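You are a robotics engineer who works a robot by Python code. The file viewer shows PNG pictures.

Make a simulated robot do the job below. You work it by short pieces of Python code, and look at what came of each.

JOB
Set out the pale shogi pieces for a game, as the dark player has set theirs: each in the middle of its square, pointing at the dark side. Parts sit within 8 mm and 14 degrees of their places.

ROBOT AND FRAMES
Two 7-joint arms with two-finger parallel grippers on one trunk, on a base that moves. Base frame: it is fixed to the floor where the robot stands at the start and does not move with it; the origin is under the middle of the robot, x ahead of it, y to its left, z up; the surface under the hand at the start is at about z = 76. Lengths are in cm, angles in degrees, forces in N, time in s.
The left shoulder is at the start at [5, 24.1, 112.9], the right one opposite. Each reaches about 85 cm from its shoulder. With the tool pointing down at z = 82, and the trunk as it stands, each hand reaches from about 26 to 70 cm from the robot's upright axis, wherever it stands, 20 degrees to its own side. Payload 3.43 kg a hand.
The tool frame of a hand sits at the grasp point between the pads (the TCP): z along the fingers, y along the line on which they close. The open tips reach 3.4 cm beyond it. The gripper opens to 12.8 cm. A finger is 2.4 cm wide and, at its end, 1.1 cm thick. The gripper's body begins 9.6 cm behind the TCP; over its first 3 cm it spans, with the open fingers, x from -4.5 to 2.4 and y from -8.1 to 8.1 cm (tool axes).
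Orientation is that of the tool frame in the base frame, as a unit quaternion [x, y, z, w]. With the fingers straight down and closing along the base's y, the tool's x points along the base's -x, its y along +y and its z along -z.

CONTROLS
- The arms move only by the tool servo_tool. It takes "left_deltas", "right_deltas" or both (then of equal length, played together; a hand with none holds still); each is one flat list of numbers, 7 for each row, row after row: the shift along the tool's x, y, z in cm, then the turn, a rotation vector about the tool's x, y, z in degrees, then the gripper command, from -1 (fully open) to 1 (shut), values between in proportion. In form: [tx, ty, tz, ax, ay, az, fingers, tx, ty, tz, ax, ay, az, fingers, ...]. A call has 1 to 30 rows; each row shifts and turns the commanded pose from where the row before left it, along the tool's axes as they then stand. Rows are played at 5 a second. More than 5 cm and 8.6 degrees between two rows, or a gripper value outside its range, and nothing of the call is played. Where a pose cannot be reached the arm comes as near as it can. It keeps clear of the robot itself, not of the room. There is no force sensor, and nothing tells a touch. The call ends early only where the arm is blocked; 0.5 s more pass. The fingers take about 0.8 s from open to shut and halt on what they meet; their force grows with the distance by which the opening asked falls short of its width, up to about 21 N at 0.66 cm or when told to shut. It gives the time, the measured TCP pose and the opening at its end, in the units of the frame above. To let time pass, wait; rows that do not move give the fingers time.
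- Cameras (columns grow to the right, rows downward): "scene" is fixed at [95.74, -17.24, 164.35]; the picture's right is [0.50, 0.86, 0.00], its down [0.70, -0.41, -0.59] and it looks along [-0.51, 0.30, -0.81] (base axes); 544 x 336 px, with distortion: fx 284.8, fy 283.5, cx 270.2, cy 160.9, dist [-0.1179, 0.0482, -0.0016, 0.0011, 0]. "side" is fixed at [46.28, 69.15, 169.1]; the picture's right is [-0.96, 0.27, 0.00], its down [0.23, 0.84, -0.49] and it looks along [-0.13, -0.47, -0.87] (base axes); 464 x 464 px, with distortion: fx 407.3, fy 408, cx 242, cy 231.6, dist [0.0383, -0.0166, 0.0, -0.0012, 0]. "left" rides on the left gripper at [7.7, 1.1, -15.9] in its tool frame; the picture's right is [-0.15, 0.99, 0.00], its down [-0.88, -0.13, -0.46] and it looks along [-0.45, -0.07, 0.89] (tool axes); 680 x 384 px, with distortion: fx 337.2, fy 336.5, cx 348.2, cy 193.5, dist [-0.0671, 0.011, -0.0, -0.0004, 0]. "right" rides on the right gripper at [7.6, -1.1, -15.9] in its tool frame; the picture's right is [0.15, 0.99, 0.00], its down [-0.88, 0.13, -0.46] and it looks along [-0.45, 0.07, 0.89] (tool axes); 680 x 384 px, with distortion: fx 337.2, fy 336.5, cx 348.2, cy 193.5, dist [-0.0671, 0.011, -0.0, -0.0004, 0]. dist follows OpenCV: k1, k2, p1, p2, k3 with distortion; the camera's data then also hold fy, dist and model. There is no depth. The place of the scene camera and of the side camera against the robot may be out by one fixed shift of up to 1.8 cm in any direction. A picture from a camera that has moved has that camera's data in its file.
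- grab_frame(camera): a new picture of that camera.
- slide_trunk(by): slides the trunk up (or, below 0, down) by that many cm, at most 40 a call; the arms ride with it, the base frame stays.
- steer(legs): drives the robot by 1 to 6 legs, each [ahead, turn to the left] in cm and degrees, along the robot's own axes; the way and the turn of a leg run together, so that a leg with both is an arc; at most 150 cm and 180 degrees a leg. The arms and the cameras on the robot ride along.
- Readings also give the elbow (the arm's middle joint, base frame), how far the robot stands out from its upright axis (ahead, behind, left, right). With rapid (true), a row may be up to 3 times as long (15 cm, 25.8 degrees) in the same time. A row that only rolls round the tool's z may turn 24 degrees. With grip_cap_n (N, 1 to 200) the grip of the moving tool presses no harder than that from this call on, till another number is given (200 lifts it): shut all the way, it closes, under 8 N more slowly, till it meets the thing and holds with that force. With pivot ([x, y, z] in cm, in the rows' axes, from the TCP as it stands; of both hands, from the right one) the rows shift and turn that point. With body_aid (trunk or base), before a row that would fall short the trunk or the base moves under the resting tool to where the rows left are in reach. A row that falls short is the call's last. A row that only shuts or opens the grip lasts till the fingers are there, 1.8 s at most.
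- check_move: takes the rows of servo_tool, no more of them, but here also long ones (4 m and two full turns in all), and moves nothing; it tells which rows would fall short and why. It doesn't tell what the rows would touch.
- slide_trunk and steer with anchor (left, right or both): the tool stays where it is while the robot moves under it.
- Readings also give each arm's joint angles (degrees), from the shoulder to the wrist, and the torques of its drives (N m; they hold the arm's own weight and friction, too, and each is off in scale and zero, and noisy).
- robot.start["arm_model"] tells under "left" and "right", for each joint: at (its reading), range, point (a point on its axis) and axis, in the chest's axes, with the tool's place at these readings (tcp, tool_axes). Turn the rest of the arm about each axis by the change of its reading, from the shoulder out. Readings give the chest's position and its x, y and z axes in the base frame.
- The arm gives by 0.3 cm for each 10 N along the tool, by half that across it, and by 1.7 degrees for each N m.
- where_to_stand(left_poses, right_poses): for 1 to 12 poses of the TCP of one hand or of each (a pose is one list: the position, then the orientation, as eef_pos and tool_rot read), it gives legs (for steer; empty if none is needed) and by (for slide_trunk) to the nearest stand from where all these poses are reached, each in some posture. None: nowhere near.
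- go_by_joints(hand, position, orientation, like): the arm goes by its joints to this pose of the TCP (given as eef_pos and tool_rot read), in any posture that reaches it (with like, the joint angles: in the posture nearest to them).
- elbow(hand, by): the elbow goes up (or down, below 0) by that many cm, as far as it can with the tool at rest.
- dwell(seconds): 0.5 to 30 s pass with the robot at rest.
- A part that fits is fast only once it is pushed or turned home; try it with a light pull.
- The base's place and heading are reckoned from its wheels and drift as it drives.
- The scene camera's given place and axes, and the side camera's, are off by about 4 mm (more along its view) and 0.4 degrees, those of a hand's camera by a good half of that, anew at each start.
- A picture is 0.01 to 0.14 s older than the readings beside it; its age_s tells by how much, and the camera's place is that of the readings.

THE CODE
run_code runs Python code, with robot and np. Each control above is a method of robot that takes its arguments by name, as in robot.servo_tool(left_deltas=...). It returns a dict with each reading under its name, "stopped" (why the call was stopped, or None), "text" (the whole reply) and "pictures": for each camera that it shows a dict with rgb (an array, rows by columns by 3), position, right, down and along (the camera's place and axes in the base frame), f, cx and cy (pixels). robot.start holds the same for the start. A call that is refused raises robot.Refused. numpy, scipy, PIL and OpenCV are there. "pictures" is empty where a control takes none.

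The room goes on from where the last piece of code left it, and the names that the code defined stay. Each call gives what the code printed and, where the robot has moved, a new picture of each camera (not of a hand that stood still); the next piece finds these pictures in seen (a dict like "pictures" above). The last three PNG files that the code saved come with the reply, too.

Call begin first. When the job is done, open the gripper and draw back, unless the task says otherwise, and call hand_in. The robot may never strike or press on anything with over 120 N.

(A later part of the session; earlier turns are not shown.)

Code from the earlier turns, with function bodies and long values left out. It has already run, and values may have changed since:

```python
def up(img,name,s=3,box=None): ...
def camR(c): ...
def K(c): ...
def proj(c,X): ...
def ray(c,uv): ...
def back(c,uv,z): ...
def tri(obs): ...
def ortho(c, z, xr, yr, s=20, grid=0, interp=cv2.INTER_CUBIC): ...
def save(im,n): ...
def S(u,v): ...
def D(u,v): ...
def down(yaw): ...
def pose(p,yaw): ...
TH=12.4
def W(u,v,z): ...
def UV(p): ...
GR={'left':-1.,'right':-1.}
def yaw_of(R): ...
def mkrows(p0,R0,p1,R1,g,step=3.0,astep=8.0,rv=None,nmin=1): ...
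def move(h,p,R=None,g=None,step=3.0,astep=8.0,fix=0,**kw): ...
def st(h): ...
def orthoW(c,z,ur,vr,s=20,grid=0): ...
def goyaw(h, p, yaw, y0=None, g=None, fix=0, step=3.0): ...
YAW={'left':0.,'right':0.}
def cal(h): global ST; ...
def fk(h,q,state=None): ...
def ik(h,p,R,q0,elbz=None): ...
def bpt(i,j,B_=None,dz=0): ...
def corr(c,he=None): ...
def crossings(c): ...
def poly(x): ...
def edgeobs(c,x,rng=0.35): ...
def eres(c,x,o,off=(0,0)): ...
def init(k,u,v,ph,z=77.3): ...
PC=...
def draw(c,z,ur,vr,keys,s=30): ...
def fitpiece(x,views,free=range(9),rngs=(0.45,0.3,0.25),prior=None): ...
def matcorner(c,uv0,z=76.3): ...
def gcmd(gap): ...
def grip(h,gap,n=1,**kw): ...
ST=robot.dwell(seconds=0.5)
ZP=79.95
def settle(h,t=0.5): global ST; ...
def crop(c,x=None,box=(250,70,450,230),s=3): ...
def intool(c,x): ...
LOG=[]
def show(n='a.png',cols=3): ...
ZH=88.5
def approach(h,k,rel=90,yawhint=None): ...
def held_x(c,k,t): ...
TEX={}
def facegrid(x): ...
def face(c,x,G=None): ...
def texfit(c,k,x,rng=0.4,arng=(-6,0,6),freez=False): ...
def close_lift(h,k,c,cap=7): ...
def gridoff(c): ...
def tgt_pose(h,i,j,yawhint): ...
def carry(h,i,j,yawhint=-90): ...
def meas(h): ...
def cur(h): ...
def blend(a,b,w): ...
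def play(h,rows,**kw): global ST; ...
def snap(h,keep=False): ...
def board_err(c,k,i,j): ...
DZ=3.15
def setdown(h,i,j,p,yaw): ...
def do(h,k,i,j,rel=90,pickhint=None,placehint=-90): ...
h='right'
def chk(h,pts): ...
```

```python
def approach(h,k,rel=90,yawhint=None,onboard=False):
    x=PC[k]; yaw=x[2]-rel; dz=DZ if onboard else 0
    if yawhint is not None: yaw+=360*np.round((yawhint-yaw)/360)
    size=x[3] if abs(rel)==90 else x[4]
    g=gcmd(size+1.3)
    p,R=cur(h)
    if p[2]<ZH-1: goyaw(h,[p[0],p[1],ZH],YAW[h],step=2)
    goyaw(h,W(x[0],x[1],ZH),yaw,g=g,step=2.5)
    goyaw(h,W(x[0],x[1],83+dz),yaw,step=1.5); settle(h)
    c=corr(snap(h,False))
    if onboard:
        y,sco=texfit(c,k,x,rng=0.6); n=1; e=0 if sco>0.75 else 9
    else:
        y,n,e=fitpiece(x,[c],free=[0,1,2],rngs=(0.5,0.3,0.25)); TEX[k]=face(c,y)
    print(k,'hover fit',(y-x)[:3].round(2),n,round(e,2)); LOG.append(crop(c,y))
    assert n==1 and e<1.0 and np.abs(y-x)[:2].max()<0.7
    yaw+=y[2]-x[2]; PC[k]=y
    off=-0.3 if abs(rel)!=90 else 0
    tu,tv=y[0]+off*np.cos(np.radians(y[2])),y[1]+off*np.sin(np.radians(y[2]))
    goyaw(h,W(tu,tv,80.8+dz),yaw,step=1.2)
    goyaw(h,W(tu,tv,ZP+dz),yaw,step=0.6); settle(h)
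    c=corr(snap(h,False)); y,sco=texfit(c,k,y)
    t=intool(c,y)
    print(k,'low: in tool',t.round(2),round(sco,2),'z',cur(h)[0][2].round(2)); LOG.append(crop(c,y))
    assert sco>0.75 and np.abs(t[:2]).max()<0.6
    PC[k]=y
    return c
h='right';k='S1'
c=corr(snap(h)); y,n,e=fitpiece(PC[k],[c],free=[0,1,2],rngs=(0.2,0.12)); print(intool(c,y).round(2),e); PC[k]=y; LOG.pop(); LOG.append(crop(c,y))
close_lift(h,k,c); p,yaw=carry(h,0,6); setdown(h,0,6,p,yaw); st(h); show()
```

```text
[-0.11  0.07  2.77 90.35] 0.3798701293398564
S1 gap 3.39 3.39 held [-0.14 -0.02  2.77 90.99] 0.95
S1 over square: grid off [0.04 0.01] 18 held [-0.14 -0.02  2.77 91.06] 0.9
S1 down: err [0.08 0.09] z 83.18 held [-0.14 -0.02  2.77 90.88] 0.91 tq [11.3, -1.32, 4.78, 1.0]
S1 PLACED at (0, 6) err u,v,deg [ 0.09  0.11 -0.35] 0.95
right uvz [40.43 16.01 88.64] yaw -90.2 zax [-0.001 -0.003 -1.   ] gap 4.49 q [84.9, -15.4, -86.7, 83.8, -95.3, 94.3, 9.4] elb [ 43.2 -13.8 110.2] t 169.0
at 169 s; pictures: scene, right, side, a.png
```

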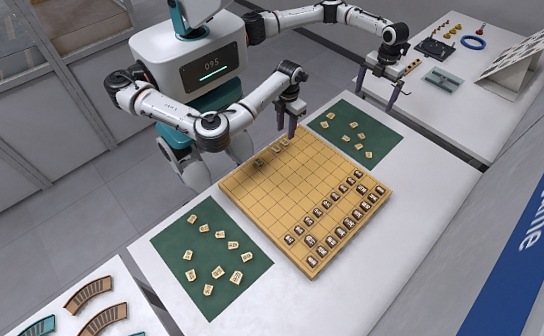

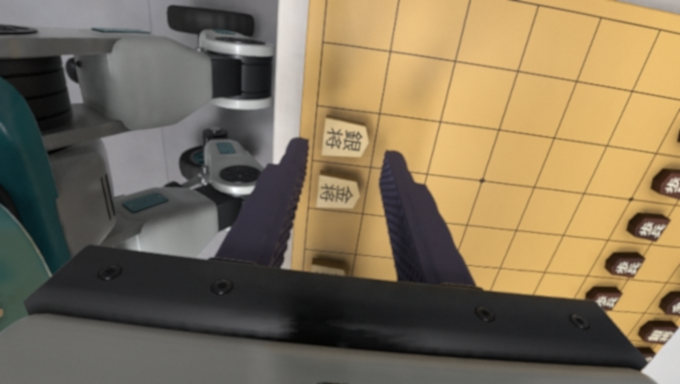

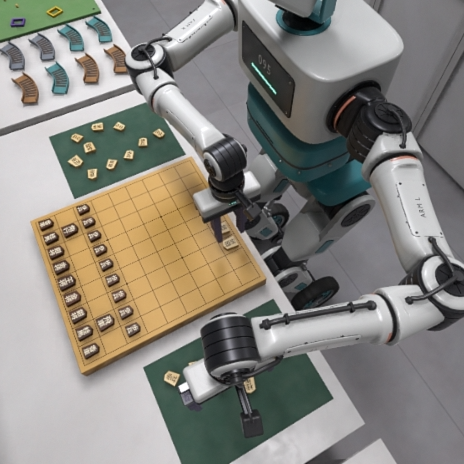

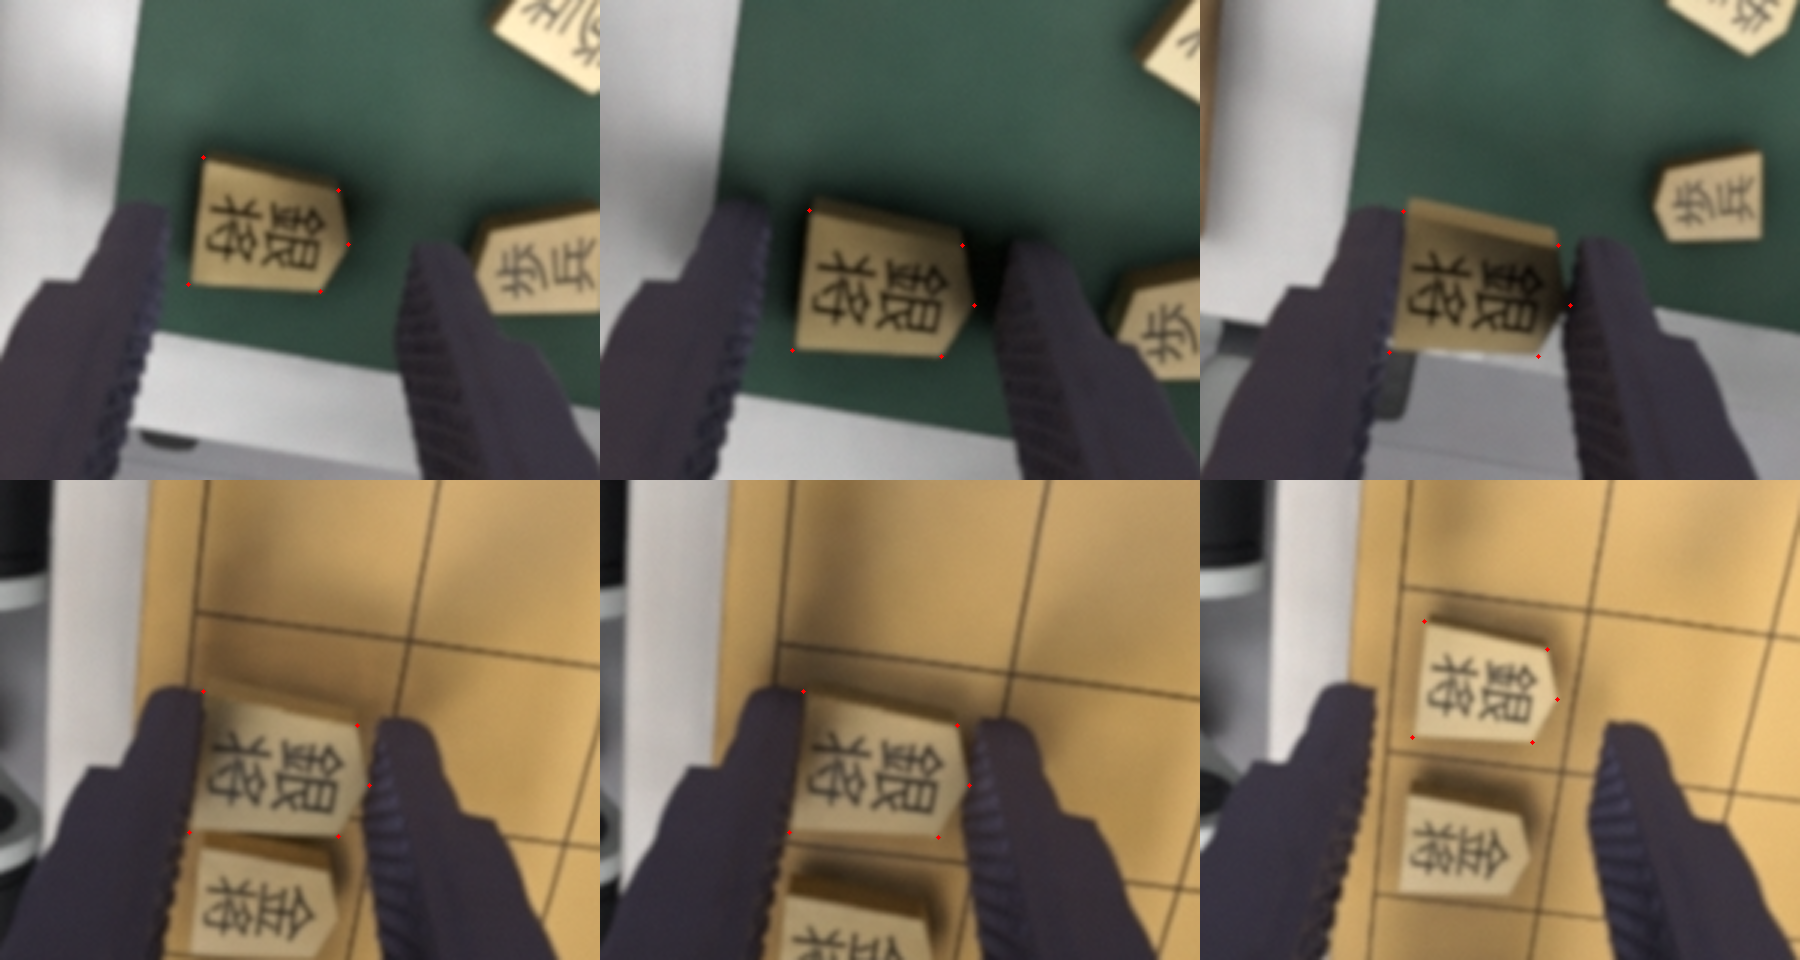

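```python
do('right','L1',4,4,pickhint=-36); show('a.png')
do('right','L2',0,0,pickhint=-17); show('b.png')
```

```text
L1 hover fit [-0.07 -0.02  0.17] 1 0.26
L1 low: in tool [ 0.14 -0.11  2.7  89.92] 0.99 z 79.9
L1 gap 3.24 3.24 held [ 0.16 -0.02  2.7  90.63] 0.95
L1 over square: grid off [-0.09 -0.11] 17 held [ 0.17 -0.02  2.7  90.73] 0.96
L1 down: err [0.18 0.  ] z 83.11 held [ 0.15 -0.02  2.7  90.69] 0.97 tq [14.45, -0.13, 3.63, 0.65]
L1 PLACED at (4, 4) err u,v,deg [ 0.19 -0.03  0.41] 0.95
right uvz [59.44  6.97 88.43] yaw -89.6 zax [ 0.    -0.002 -1.   ] gap 4.37 q [87.4, -5.1, -86.1, 59.2, -94.5, 92.4, -26.0] elb [ 44.3 -18.8 110.8] t 192.4
L2 hover fit [ 0.03 -0.05 -0.09] 1 0.27
L2 low: in tool [ 0.09 -0.1   2.75 90.05] 0.98 z 79.95
L2 gap 3.24 3.24 held [ 0.13 -0.01  2.75 92.62] 0.94
L2 over square: grid off [-0.17  0.13] 15 held [ 0.13 -0.02  2.75 92.13] 0.84
L2 down: err [ 0.21 -0.05] z 83.21 held [ 0.13 -0.02  2.75 92.01] 0.86 tq [10.8, 0.97, 4.34, 1.22]
L2 PLACED at (0, 0) err u,v,deg [ 0.2  -0.1   0.17] 0.93
right uvz [ 40.74 -10.96  88.45] yaw -91.1 zax [-0.003  0.001 -1.   ] gap 4.35 q [84.3, 36.9, -85.4, 129.1, -92.7, 93.6, 3.3] elb [ 40.  -41.1 110.3] t 214.2
at 214 s; pictures: scene, right, side, a.png, b.png
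```

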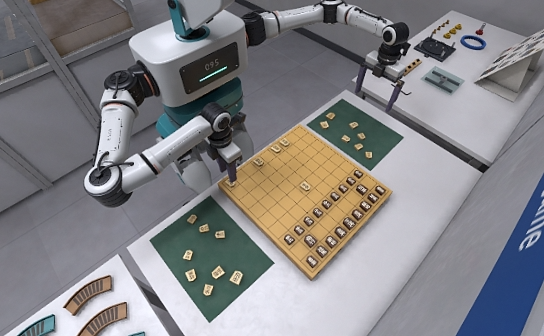

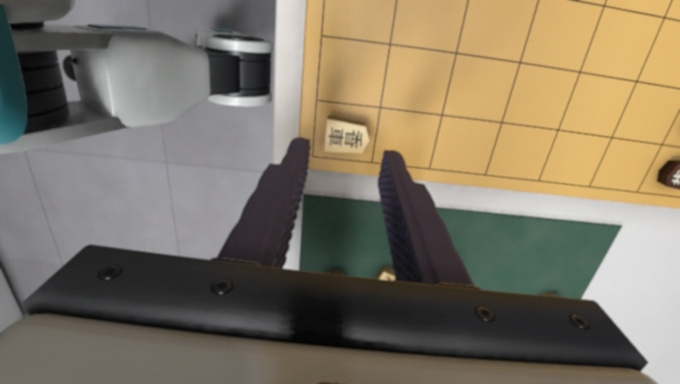

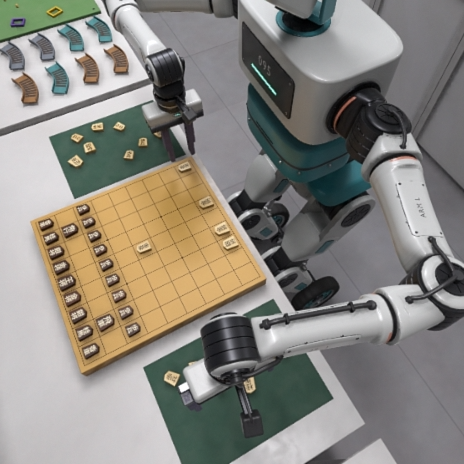

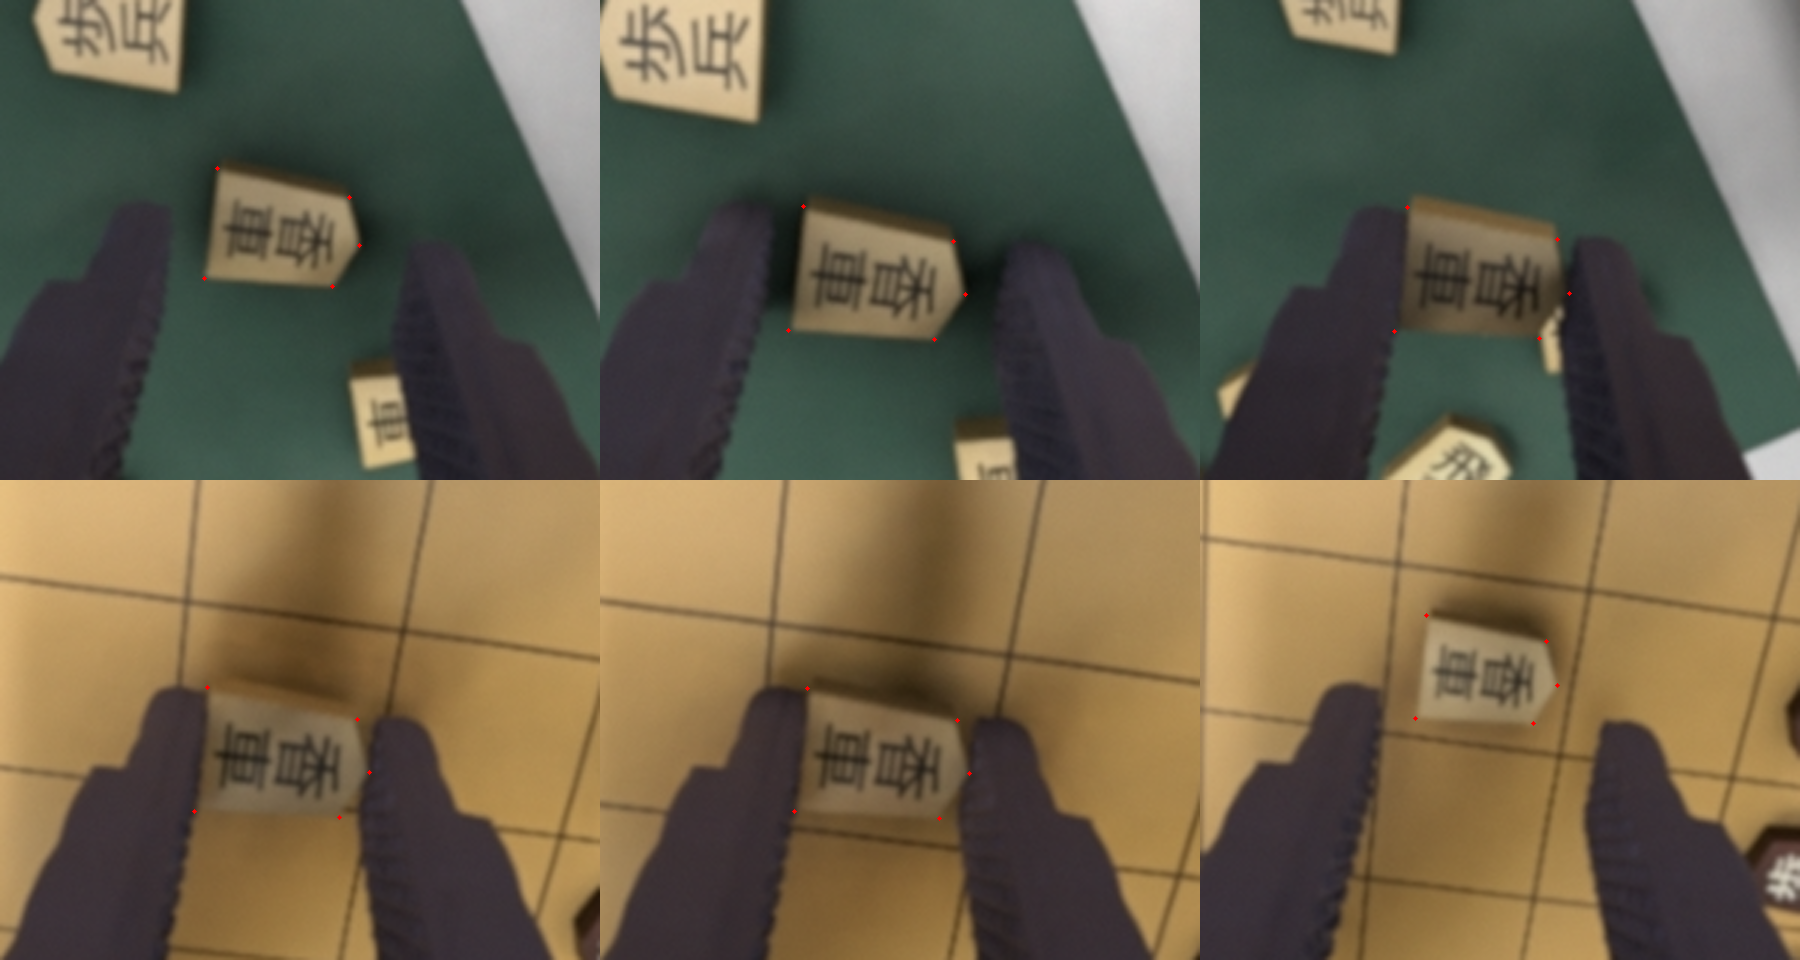

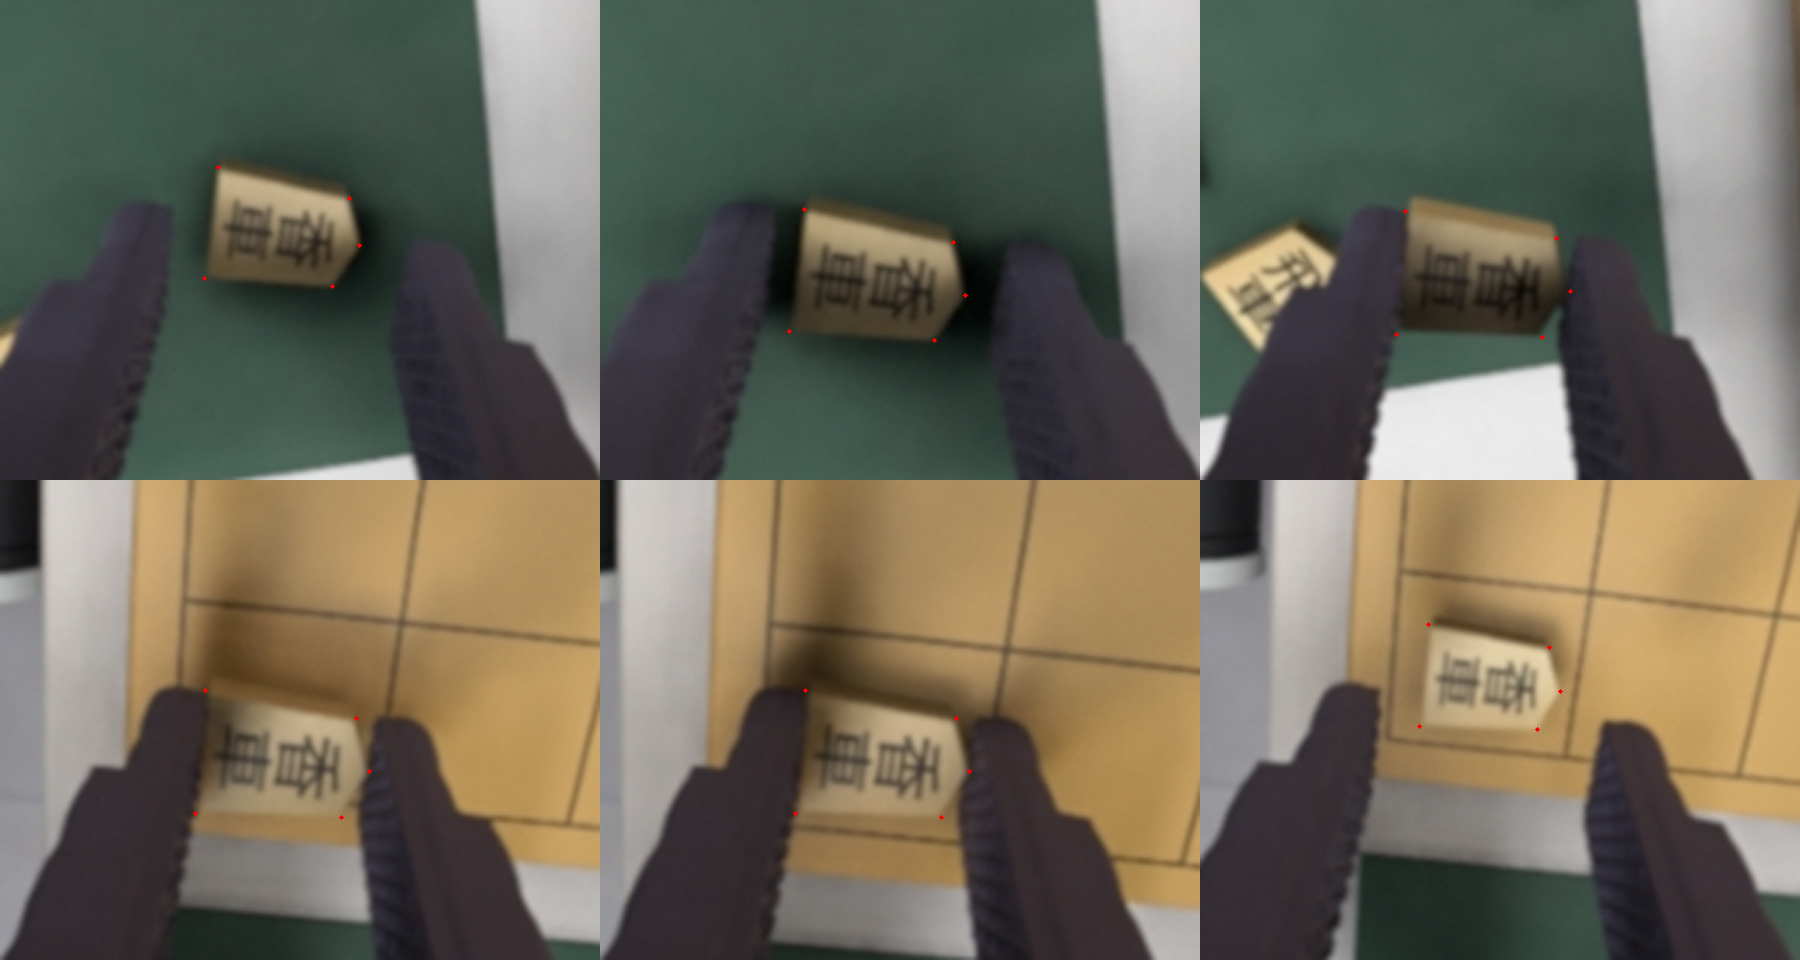

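```python
do('right','N1',0,1,pickhint=-105); show('a.png')
do('right','S2',0,2,pickhint=-180); show('b.png')
```

```text
N1 hover fit [-0.28 -0.05 -0.26] 1 0.15
N1 low: in tool [ 0.04  0.02  2.84 89.42] 0.99 z 80.04
N1 gap 3.24 3.24 held [ 0.04 -0.02  2.84 90.56] 0.89
N1 over square: grid off [-0.08  0.06] 18 held [ 0.04 -0.03  2.84 90.56] 0.9
N1 down: err [ 0.03 -0.07] z 83.25 held [ 0.03 -0.03  2.84 90.43] 0.91 tq [10.65, 1.05, 4.25, 0.87]
N1 PLACED at (0, 1) err u,v,deg [ 0.11 -0.11 -0.48] 0.99
right uvz [40.78 -6.34 88.5 ] yaw -89.5 zax [ 0.004 -0.003 -1.   ] gap 4.34 q [85.8, 27.0, -87.1, 124.3, -92.8, 93.2, 7.0] elb [ 42.4 -36.2 110.3] t 236.2
S2 hover fit [-0.15  0.    0.51] 1 0.24
S2 low: in tool [ 0.03 -0.1   2.78 89.81] 0.98 z 79.98
S2 gap 3.39 3.39 held [ 0.05 -0.02  2.78 90.61] 0.82
S2 over square: grid off [0.   0.04] 20 held [ 0.05 -0.02  2.78 90.64] 0.92
S2 down: err [ 0.08 -0.04] z 83.28 held [ 0.05 -0.02  2.78 90.76] 0.89 tq [11.13, 0.0, 4.18, 0.74]
S2 PLACED at (0, 2) err u,v,deg [ 0.09 -0.1   0.17] 0.93
right uvz [40.64 -1.99 88.61] yaw -89.5 zax [ 0.     0.001 -1.   ] gap 4.52 q [86.9, 18.5, -88.2, 118.6, -92.3, 92.0, 9.8] elb [ 43.8 -31.8 110.9] t 258.3
at 258 s; pictures: scene, right, side, a.png, b.png
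```

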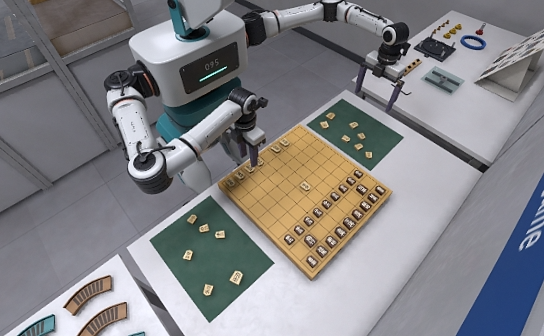

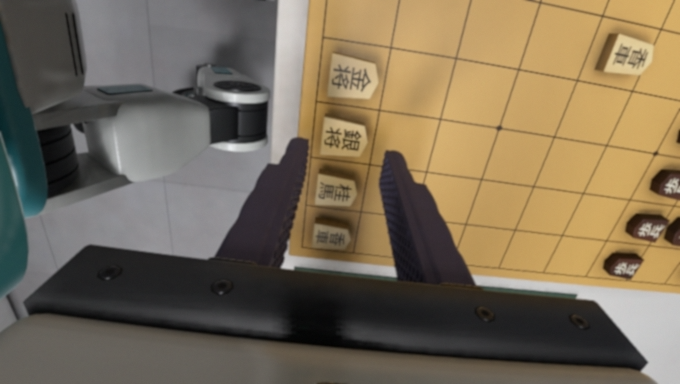

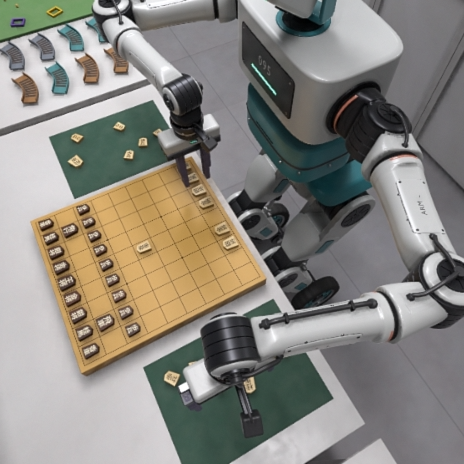

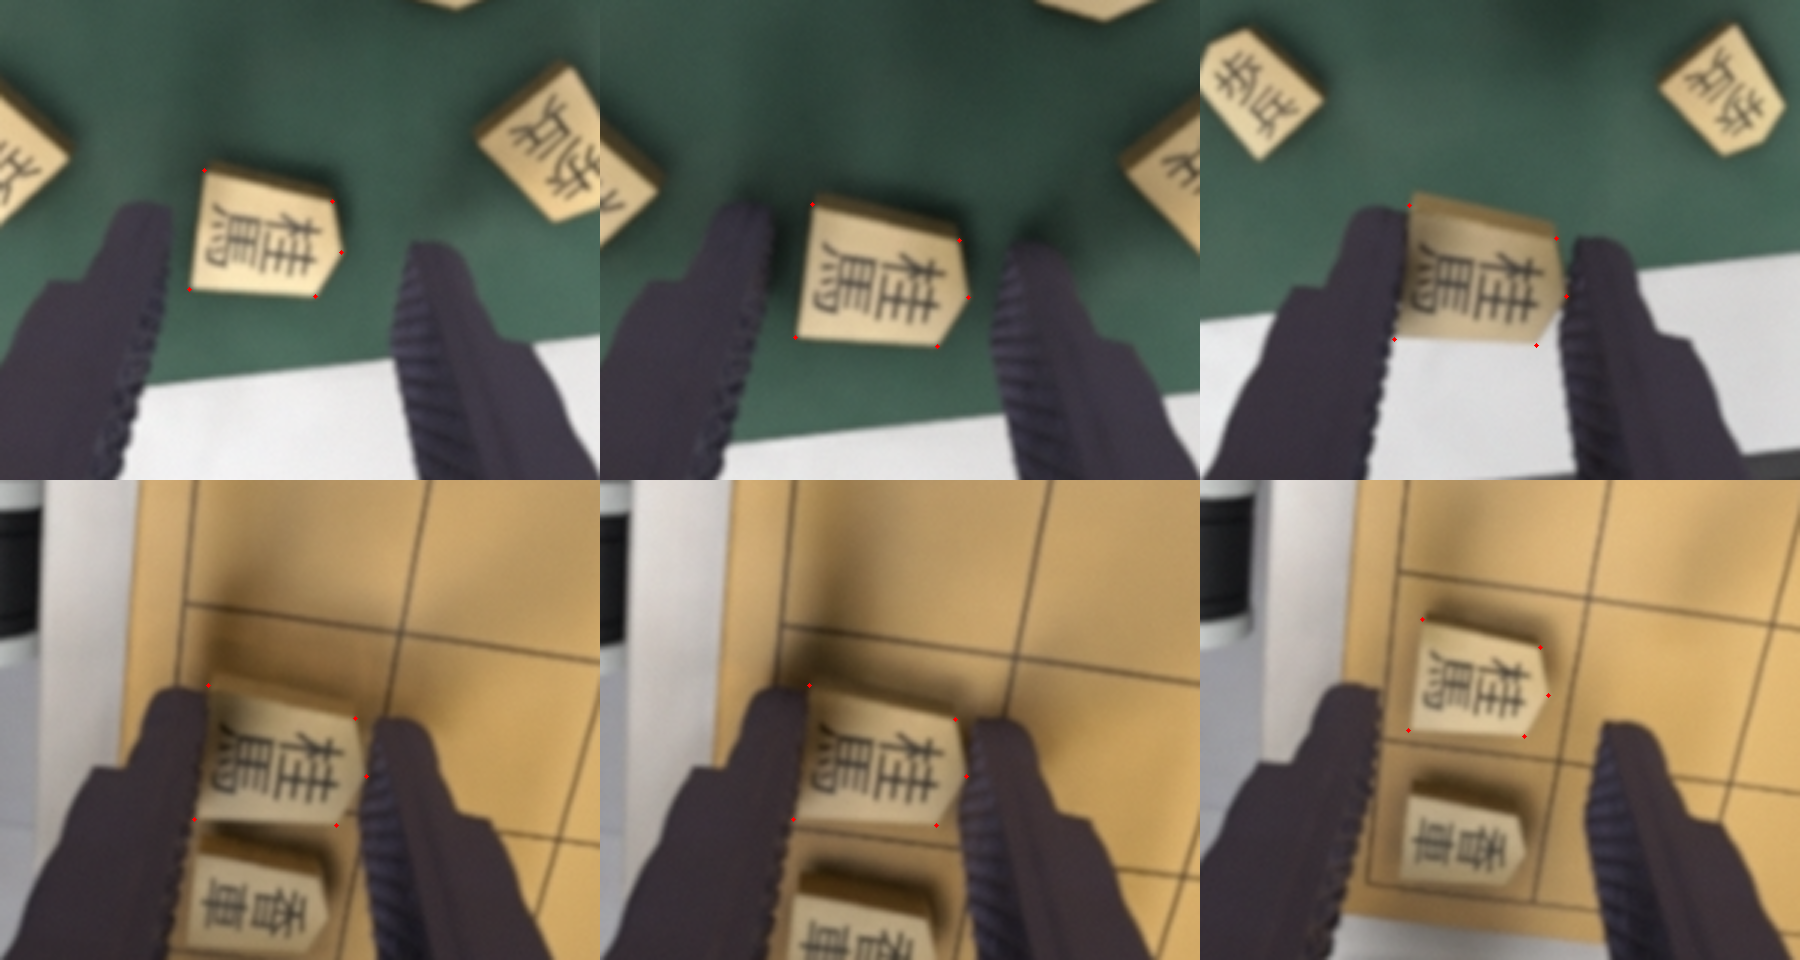

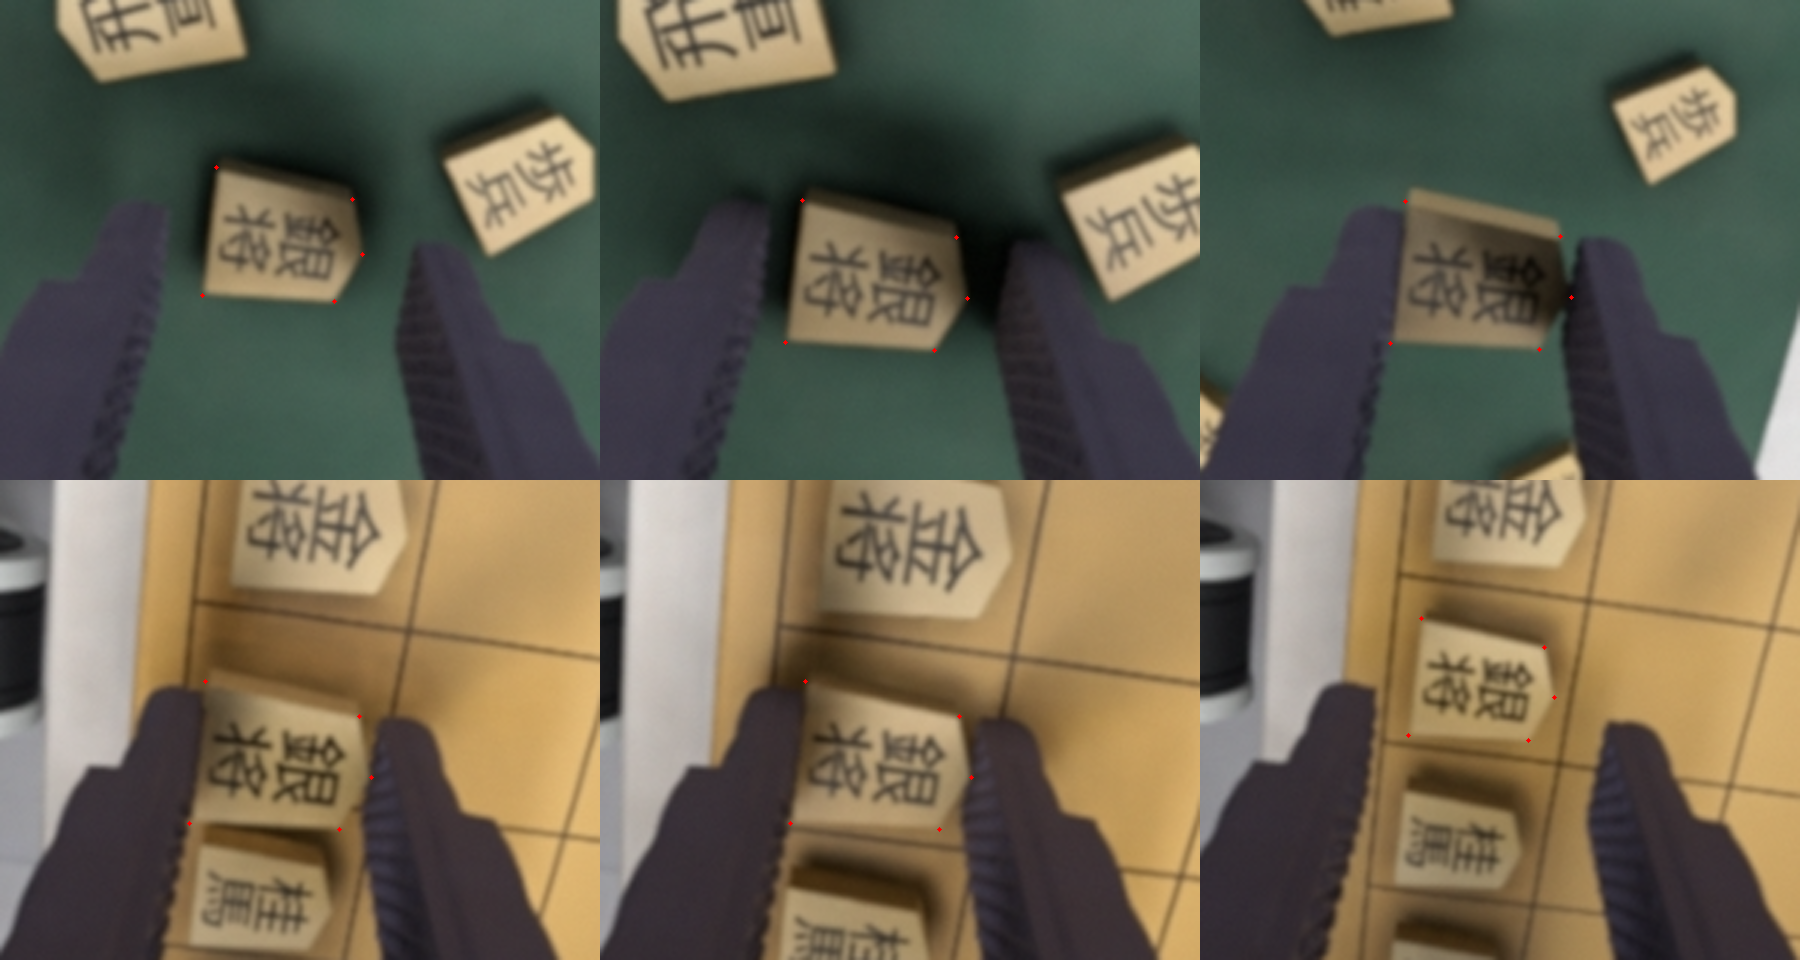

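```python
do('right','P1',2,4,pickhint=20); show('a.png')
do('right','P2',2,3,pickhint=-202); show('b.png')
do('right','P3',2,2,pickhint=-213); show('c.png')
q=np.array(ST['right_joint angles'])
for k,yaw in(('P4',34.6),('P4',-145),('P5',-144),('R',-68)):
    x=PC[k]; q0=q.copy(); q0[6]=-135-yaw; q0[1]=60; print(k,ik('right',W(x[0],x[1],80),down(TH+yaw),q0,111))
for j in(0,1):
    q0=q.copy(); q0[6]=160; t=bpt(2.5,j+.5); print(j,ik('right',np.array([t[0],t[1],83]),down(TH-269),q0,111))
```

```text
P1 hover fit [-0.07  0.08 -1.15] 1 0.17
P1 low: in tool [ 0.1   0.01  2.77 89.62] 0.98 z 79.97
P1 gap 2.95 2.95 held [ 0.11 -0.02  2.77 90.06] 0.91
P1 over square: grid off [ 0.03 -0.  ] 21 held [ 0.11 -0.02  2.77 89.72] 0.93
P1 down: err [0.06 0.01] z 83.25 held [ 0.1  -0.03  2.77 89.86] 0.9 tq [12.75, 0.07, 4.3, 0.55]
P1 PLACED at (2, 4) err u,v,deg [ 0.08 -0.04  0.79] 0.97
right uvz [49.88  6.92 88.54] yaw -88.9 zax [-0.004  0.001 -1.   ] gap 4.04 q [88.7, 1.6, -88.8, 85.6, -91.1, 90.9, -6.9] elb [ 44.8 -22.7 111.7] t 280.2
P2 hover fit [-0.1  0.1  0.4] 1 0.16
P2 low: in tool [-0.04 -0.03  2.82 89.76] 0.98 z 80.02
P2 gap 2.95 2.95 held [-0.04 -0.01  2.82 91.13] 0.93
P2 over square: grid off [-0.08 -0.07] 22 held [-0.03 -0.02  2.82 90.14] 0.86
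P2 down: err [-0.05  0.11] z 83.23 held [-0.04 -0.02  2.82 90.22] 0.85 tq [12.58, 0.05, 4.41, 0.88]
P2 PLACED at (2, 3) err u,v,deg [-0.04  0.07  0.42] 0.91
right uvz [50.02  2.79 88.45] yaw -89.0 zax [-0.001  0.001 -1.   ] gap 4.05 q [87.3, 9.0, -87.6, 92.8, -92.6, 92.0, -7.1] elb [ 44.8 -26.9 110.8] t 302.3
P3 hover fit [-0.11  0.1  -0.02] 1 0.14
P3 low: in tool [-0.06 -0.05  2.75 89.92] 0.97 z 79.95
P3 gap 2.93 2.93 held [-0.05 -0.    2.75 91.82] 0.92
P3 over square: grid off [-0.09 -0.  ] 23 held [-0.04 -0.01  2.75 90.47] 0.89
P3 down: err [0.09 0.05] z 83.21 held [-0.05 -0.01  2.75 90.46] 0.9 tq [12.59, -0.48, 4.51, 0.67]
P3 PLACED at (2, 2) err u,v,deg [0.11 0.   0.5 ] 0.9
right uvz [50.13 -1.79 88.5 ] yaw -89.4 zax [ 0.001 -0.001 -1.   ] gap 4.05 q [87.6, 17.3, -87.9, 99.6, -92.0, 91.9, -8.1] elb [ 44.3 -31.3 111.1] t 324.9
P4 (array([ 108.,   64., -130.,  108.,  -90.,   66., -172.]), np.float64(1.03), array([ 29., -51., 116.]))
P4 (array([  85.,   69., -100.,  105.,  -96.,   76.,    3.]), np.float64(0.0), array([ 27., -52., 111.]))
P5 (array([  87.,   48., -103.,   68.,  -86.,   76.,  -16.]), np.float64(0.0), array([ 36., -46., 111.]))
R (array([  88.,   37., -104.,   65.,  -85.,   76.,  -84.]), np.float64(0.0), array([ 40., -41., 111.]))
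0 (array([ 88.,  33., -98., 108., -95.,  82., 165.]), np.float64(0.0), array([ 41., -39., 111.]))
1 (array([ 88.,  25., -98., 103., -94.,  82., 169.]), np.float64(0.0), array([ 43., -35., 111.]))
at 325 s; pictures: scene, right, side, a.png, b.png, c.png
```

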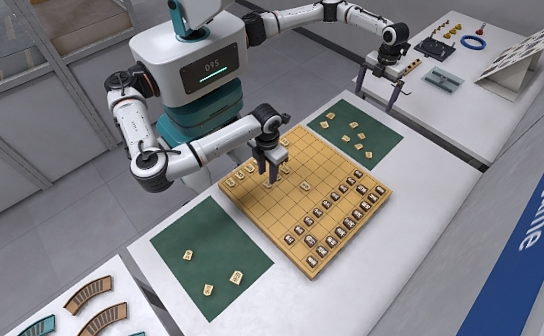

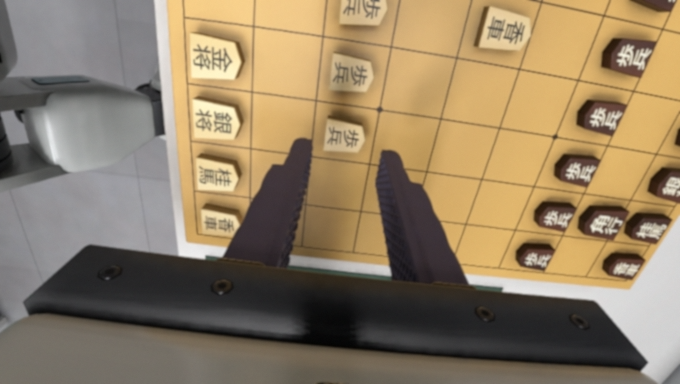

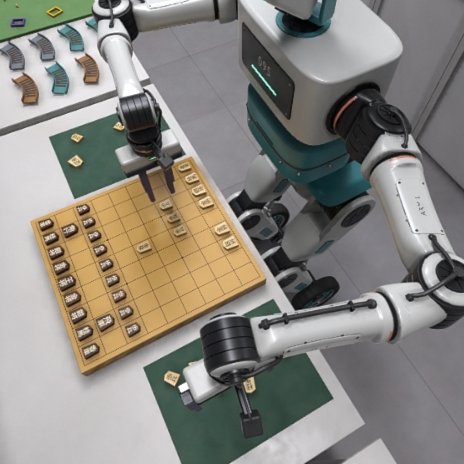

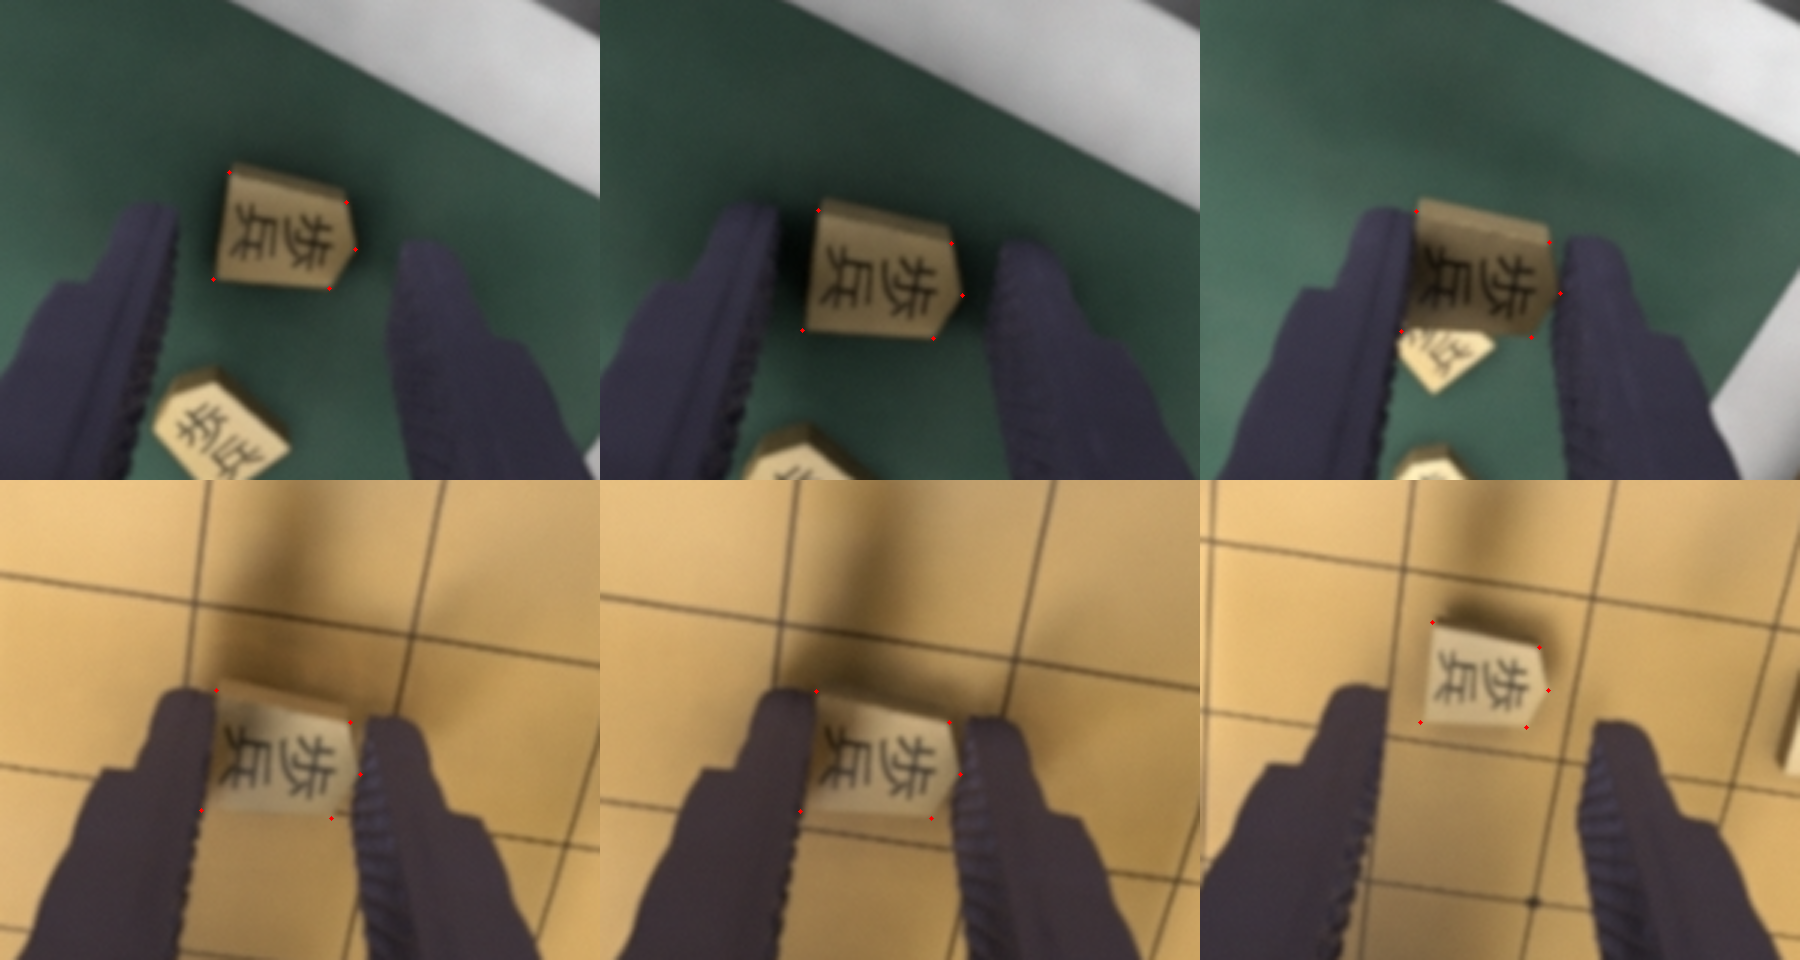

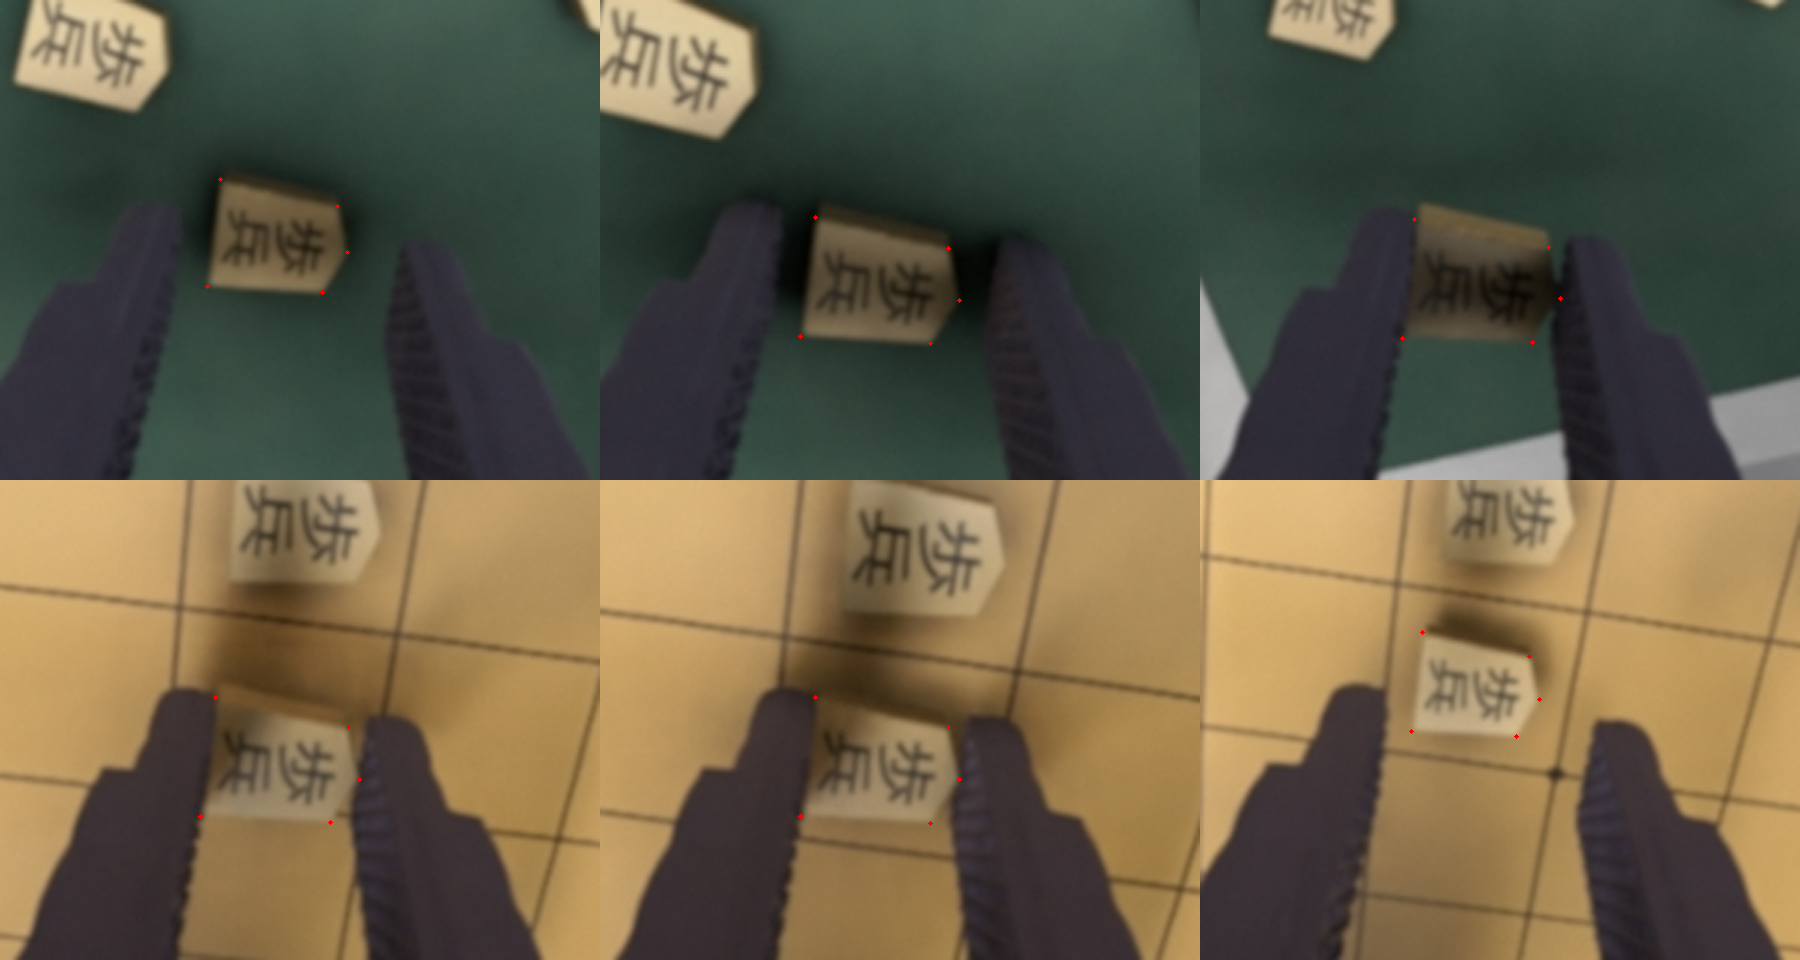

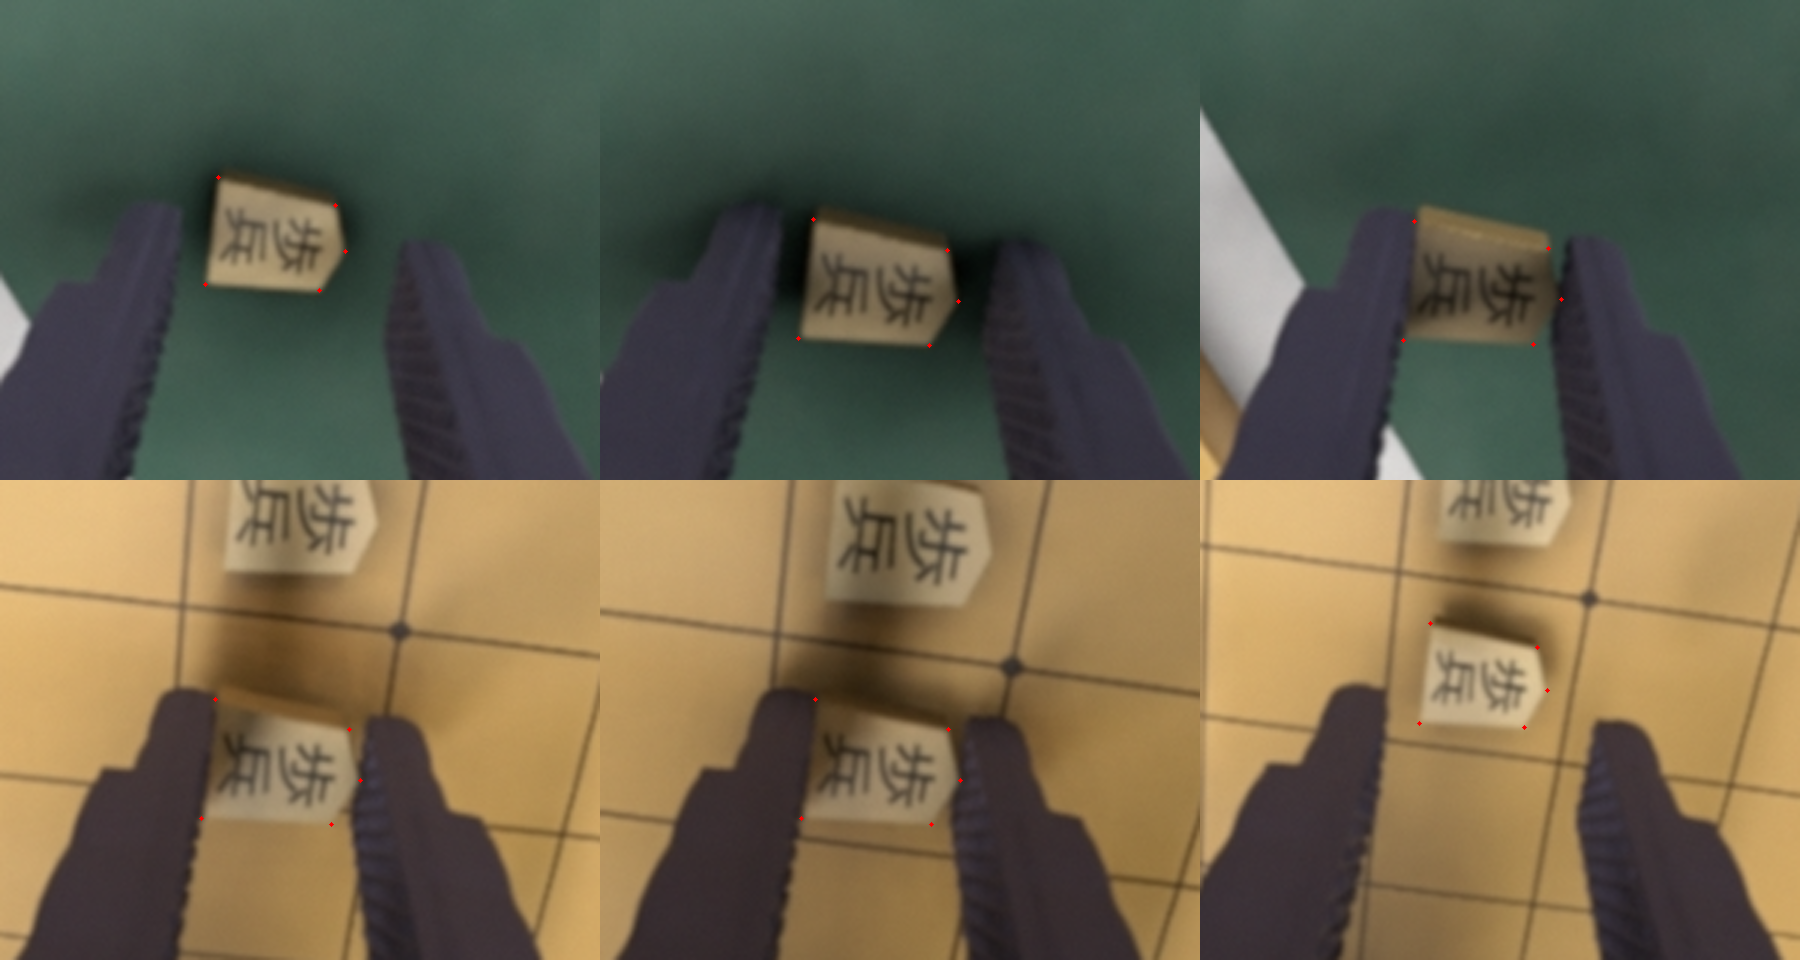

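```python
do('right','P4',2,0,rel=180,pickhint=-55,placehint=-180); show('a.png')
```

```text
P4 hover fit [ 0.01 -0.02  0.11] 1 0.16
P4 low: in tool [   0.42   -0.14    2.68 -179.92] 0.98 z 79.88
P4 gap 2.43 2.43 held [   0.46   -0.04    2.68 -179.03] 0.94
P4 over square: grid off [-0.2  -0.01] 15 held [   0.47   -0.04    2.68 -178.83] 0.85
P4 down: err [0.09 0.02] z 83.17 held [   0.45   -0.04    2.68 -179.  ] 0.85 tq [11.85, 0.58, 4.42, 1.14]
P4 PLACED at (2, 0) err u,v,deg [ 0.02  0.13 -0.37] 0.88
right uvz [ 49.66 -10.6   88.67] yaw -180.1 zax [-0. -0. -1.] gap 3.53 q [83.0, 33.2, -83.8, 110.2, -94.7, 94.3, 76.8] elb [ 40.9 -39.3 110.2] t 348.5
at 348 s; pictures: scene, right, side, a.png
```

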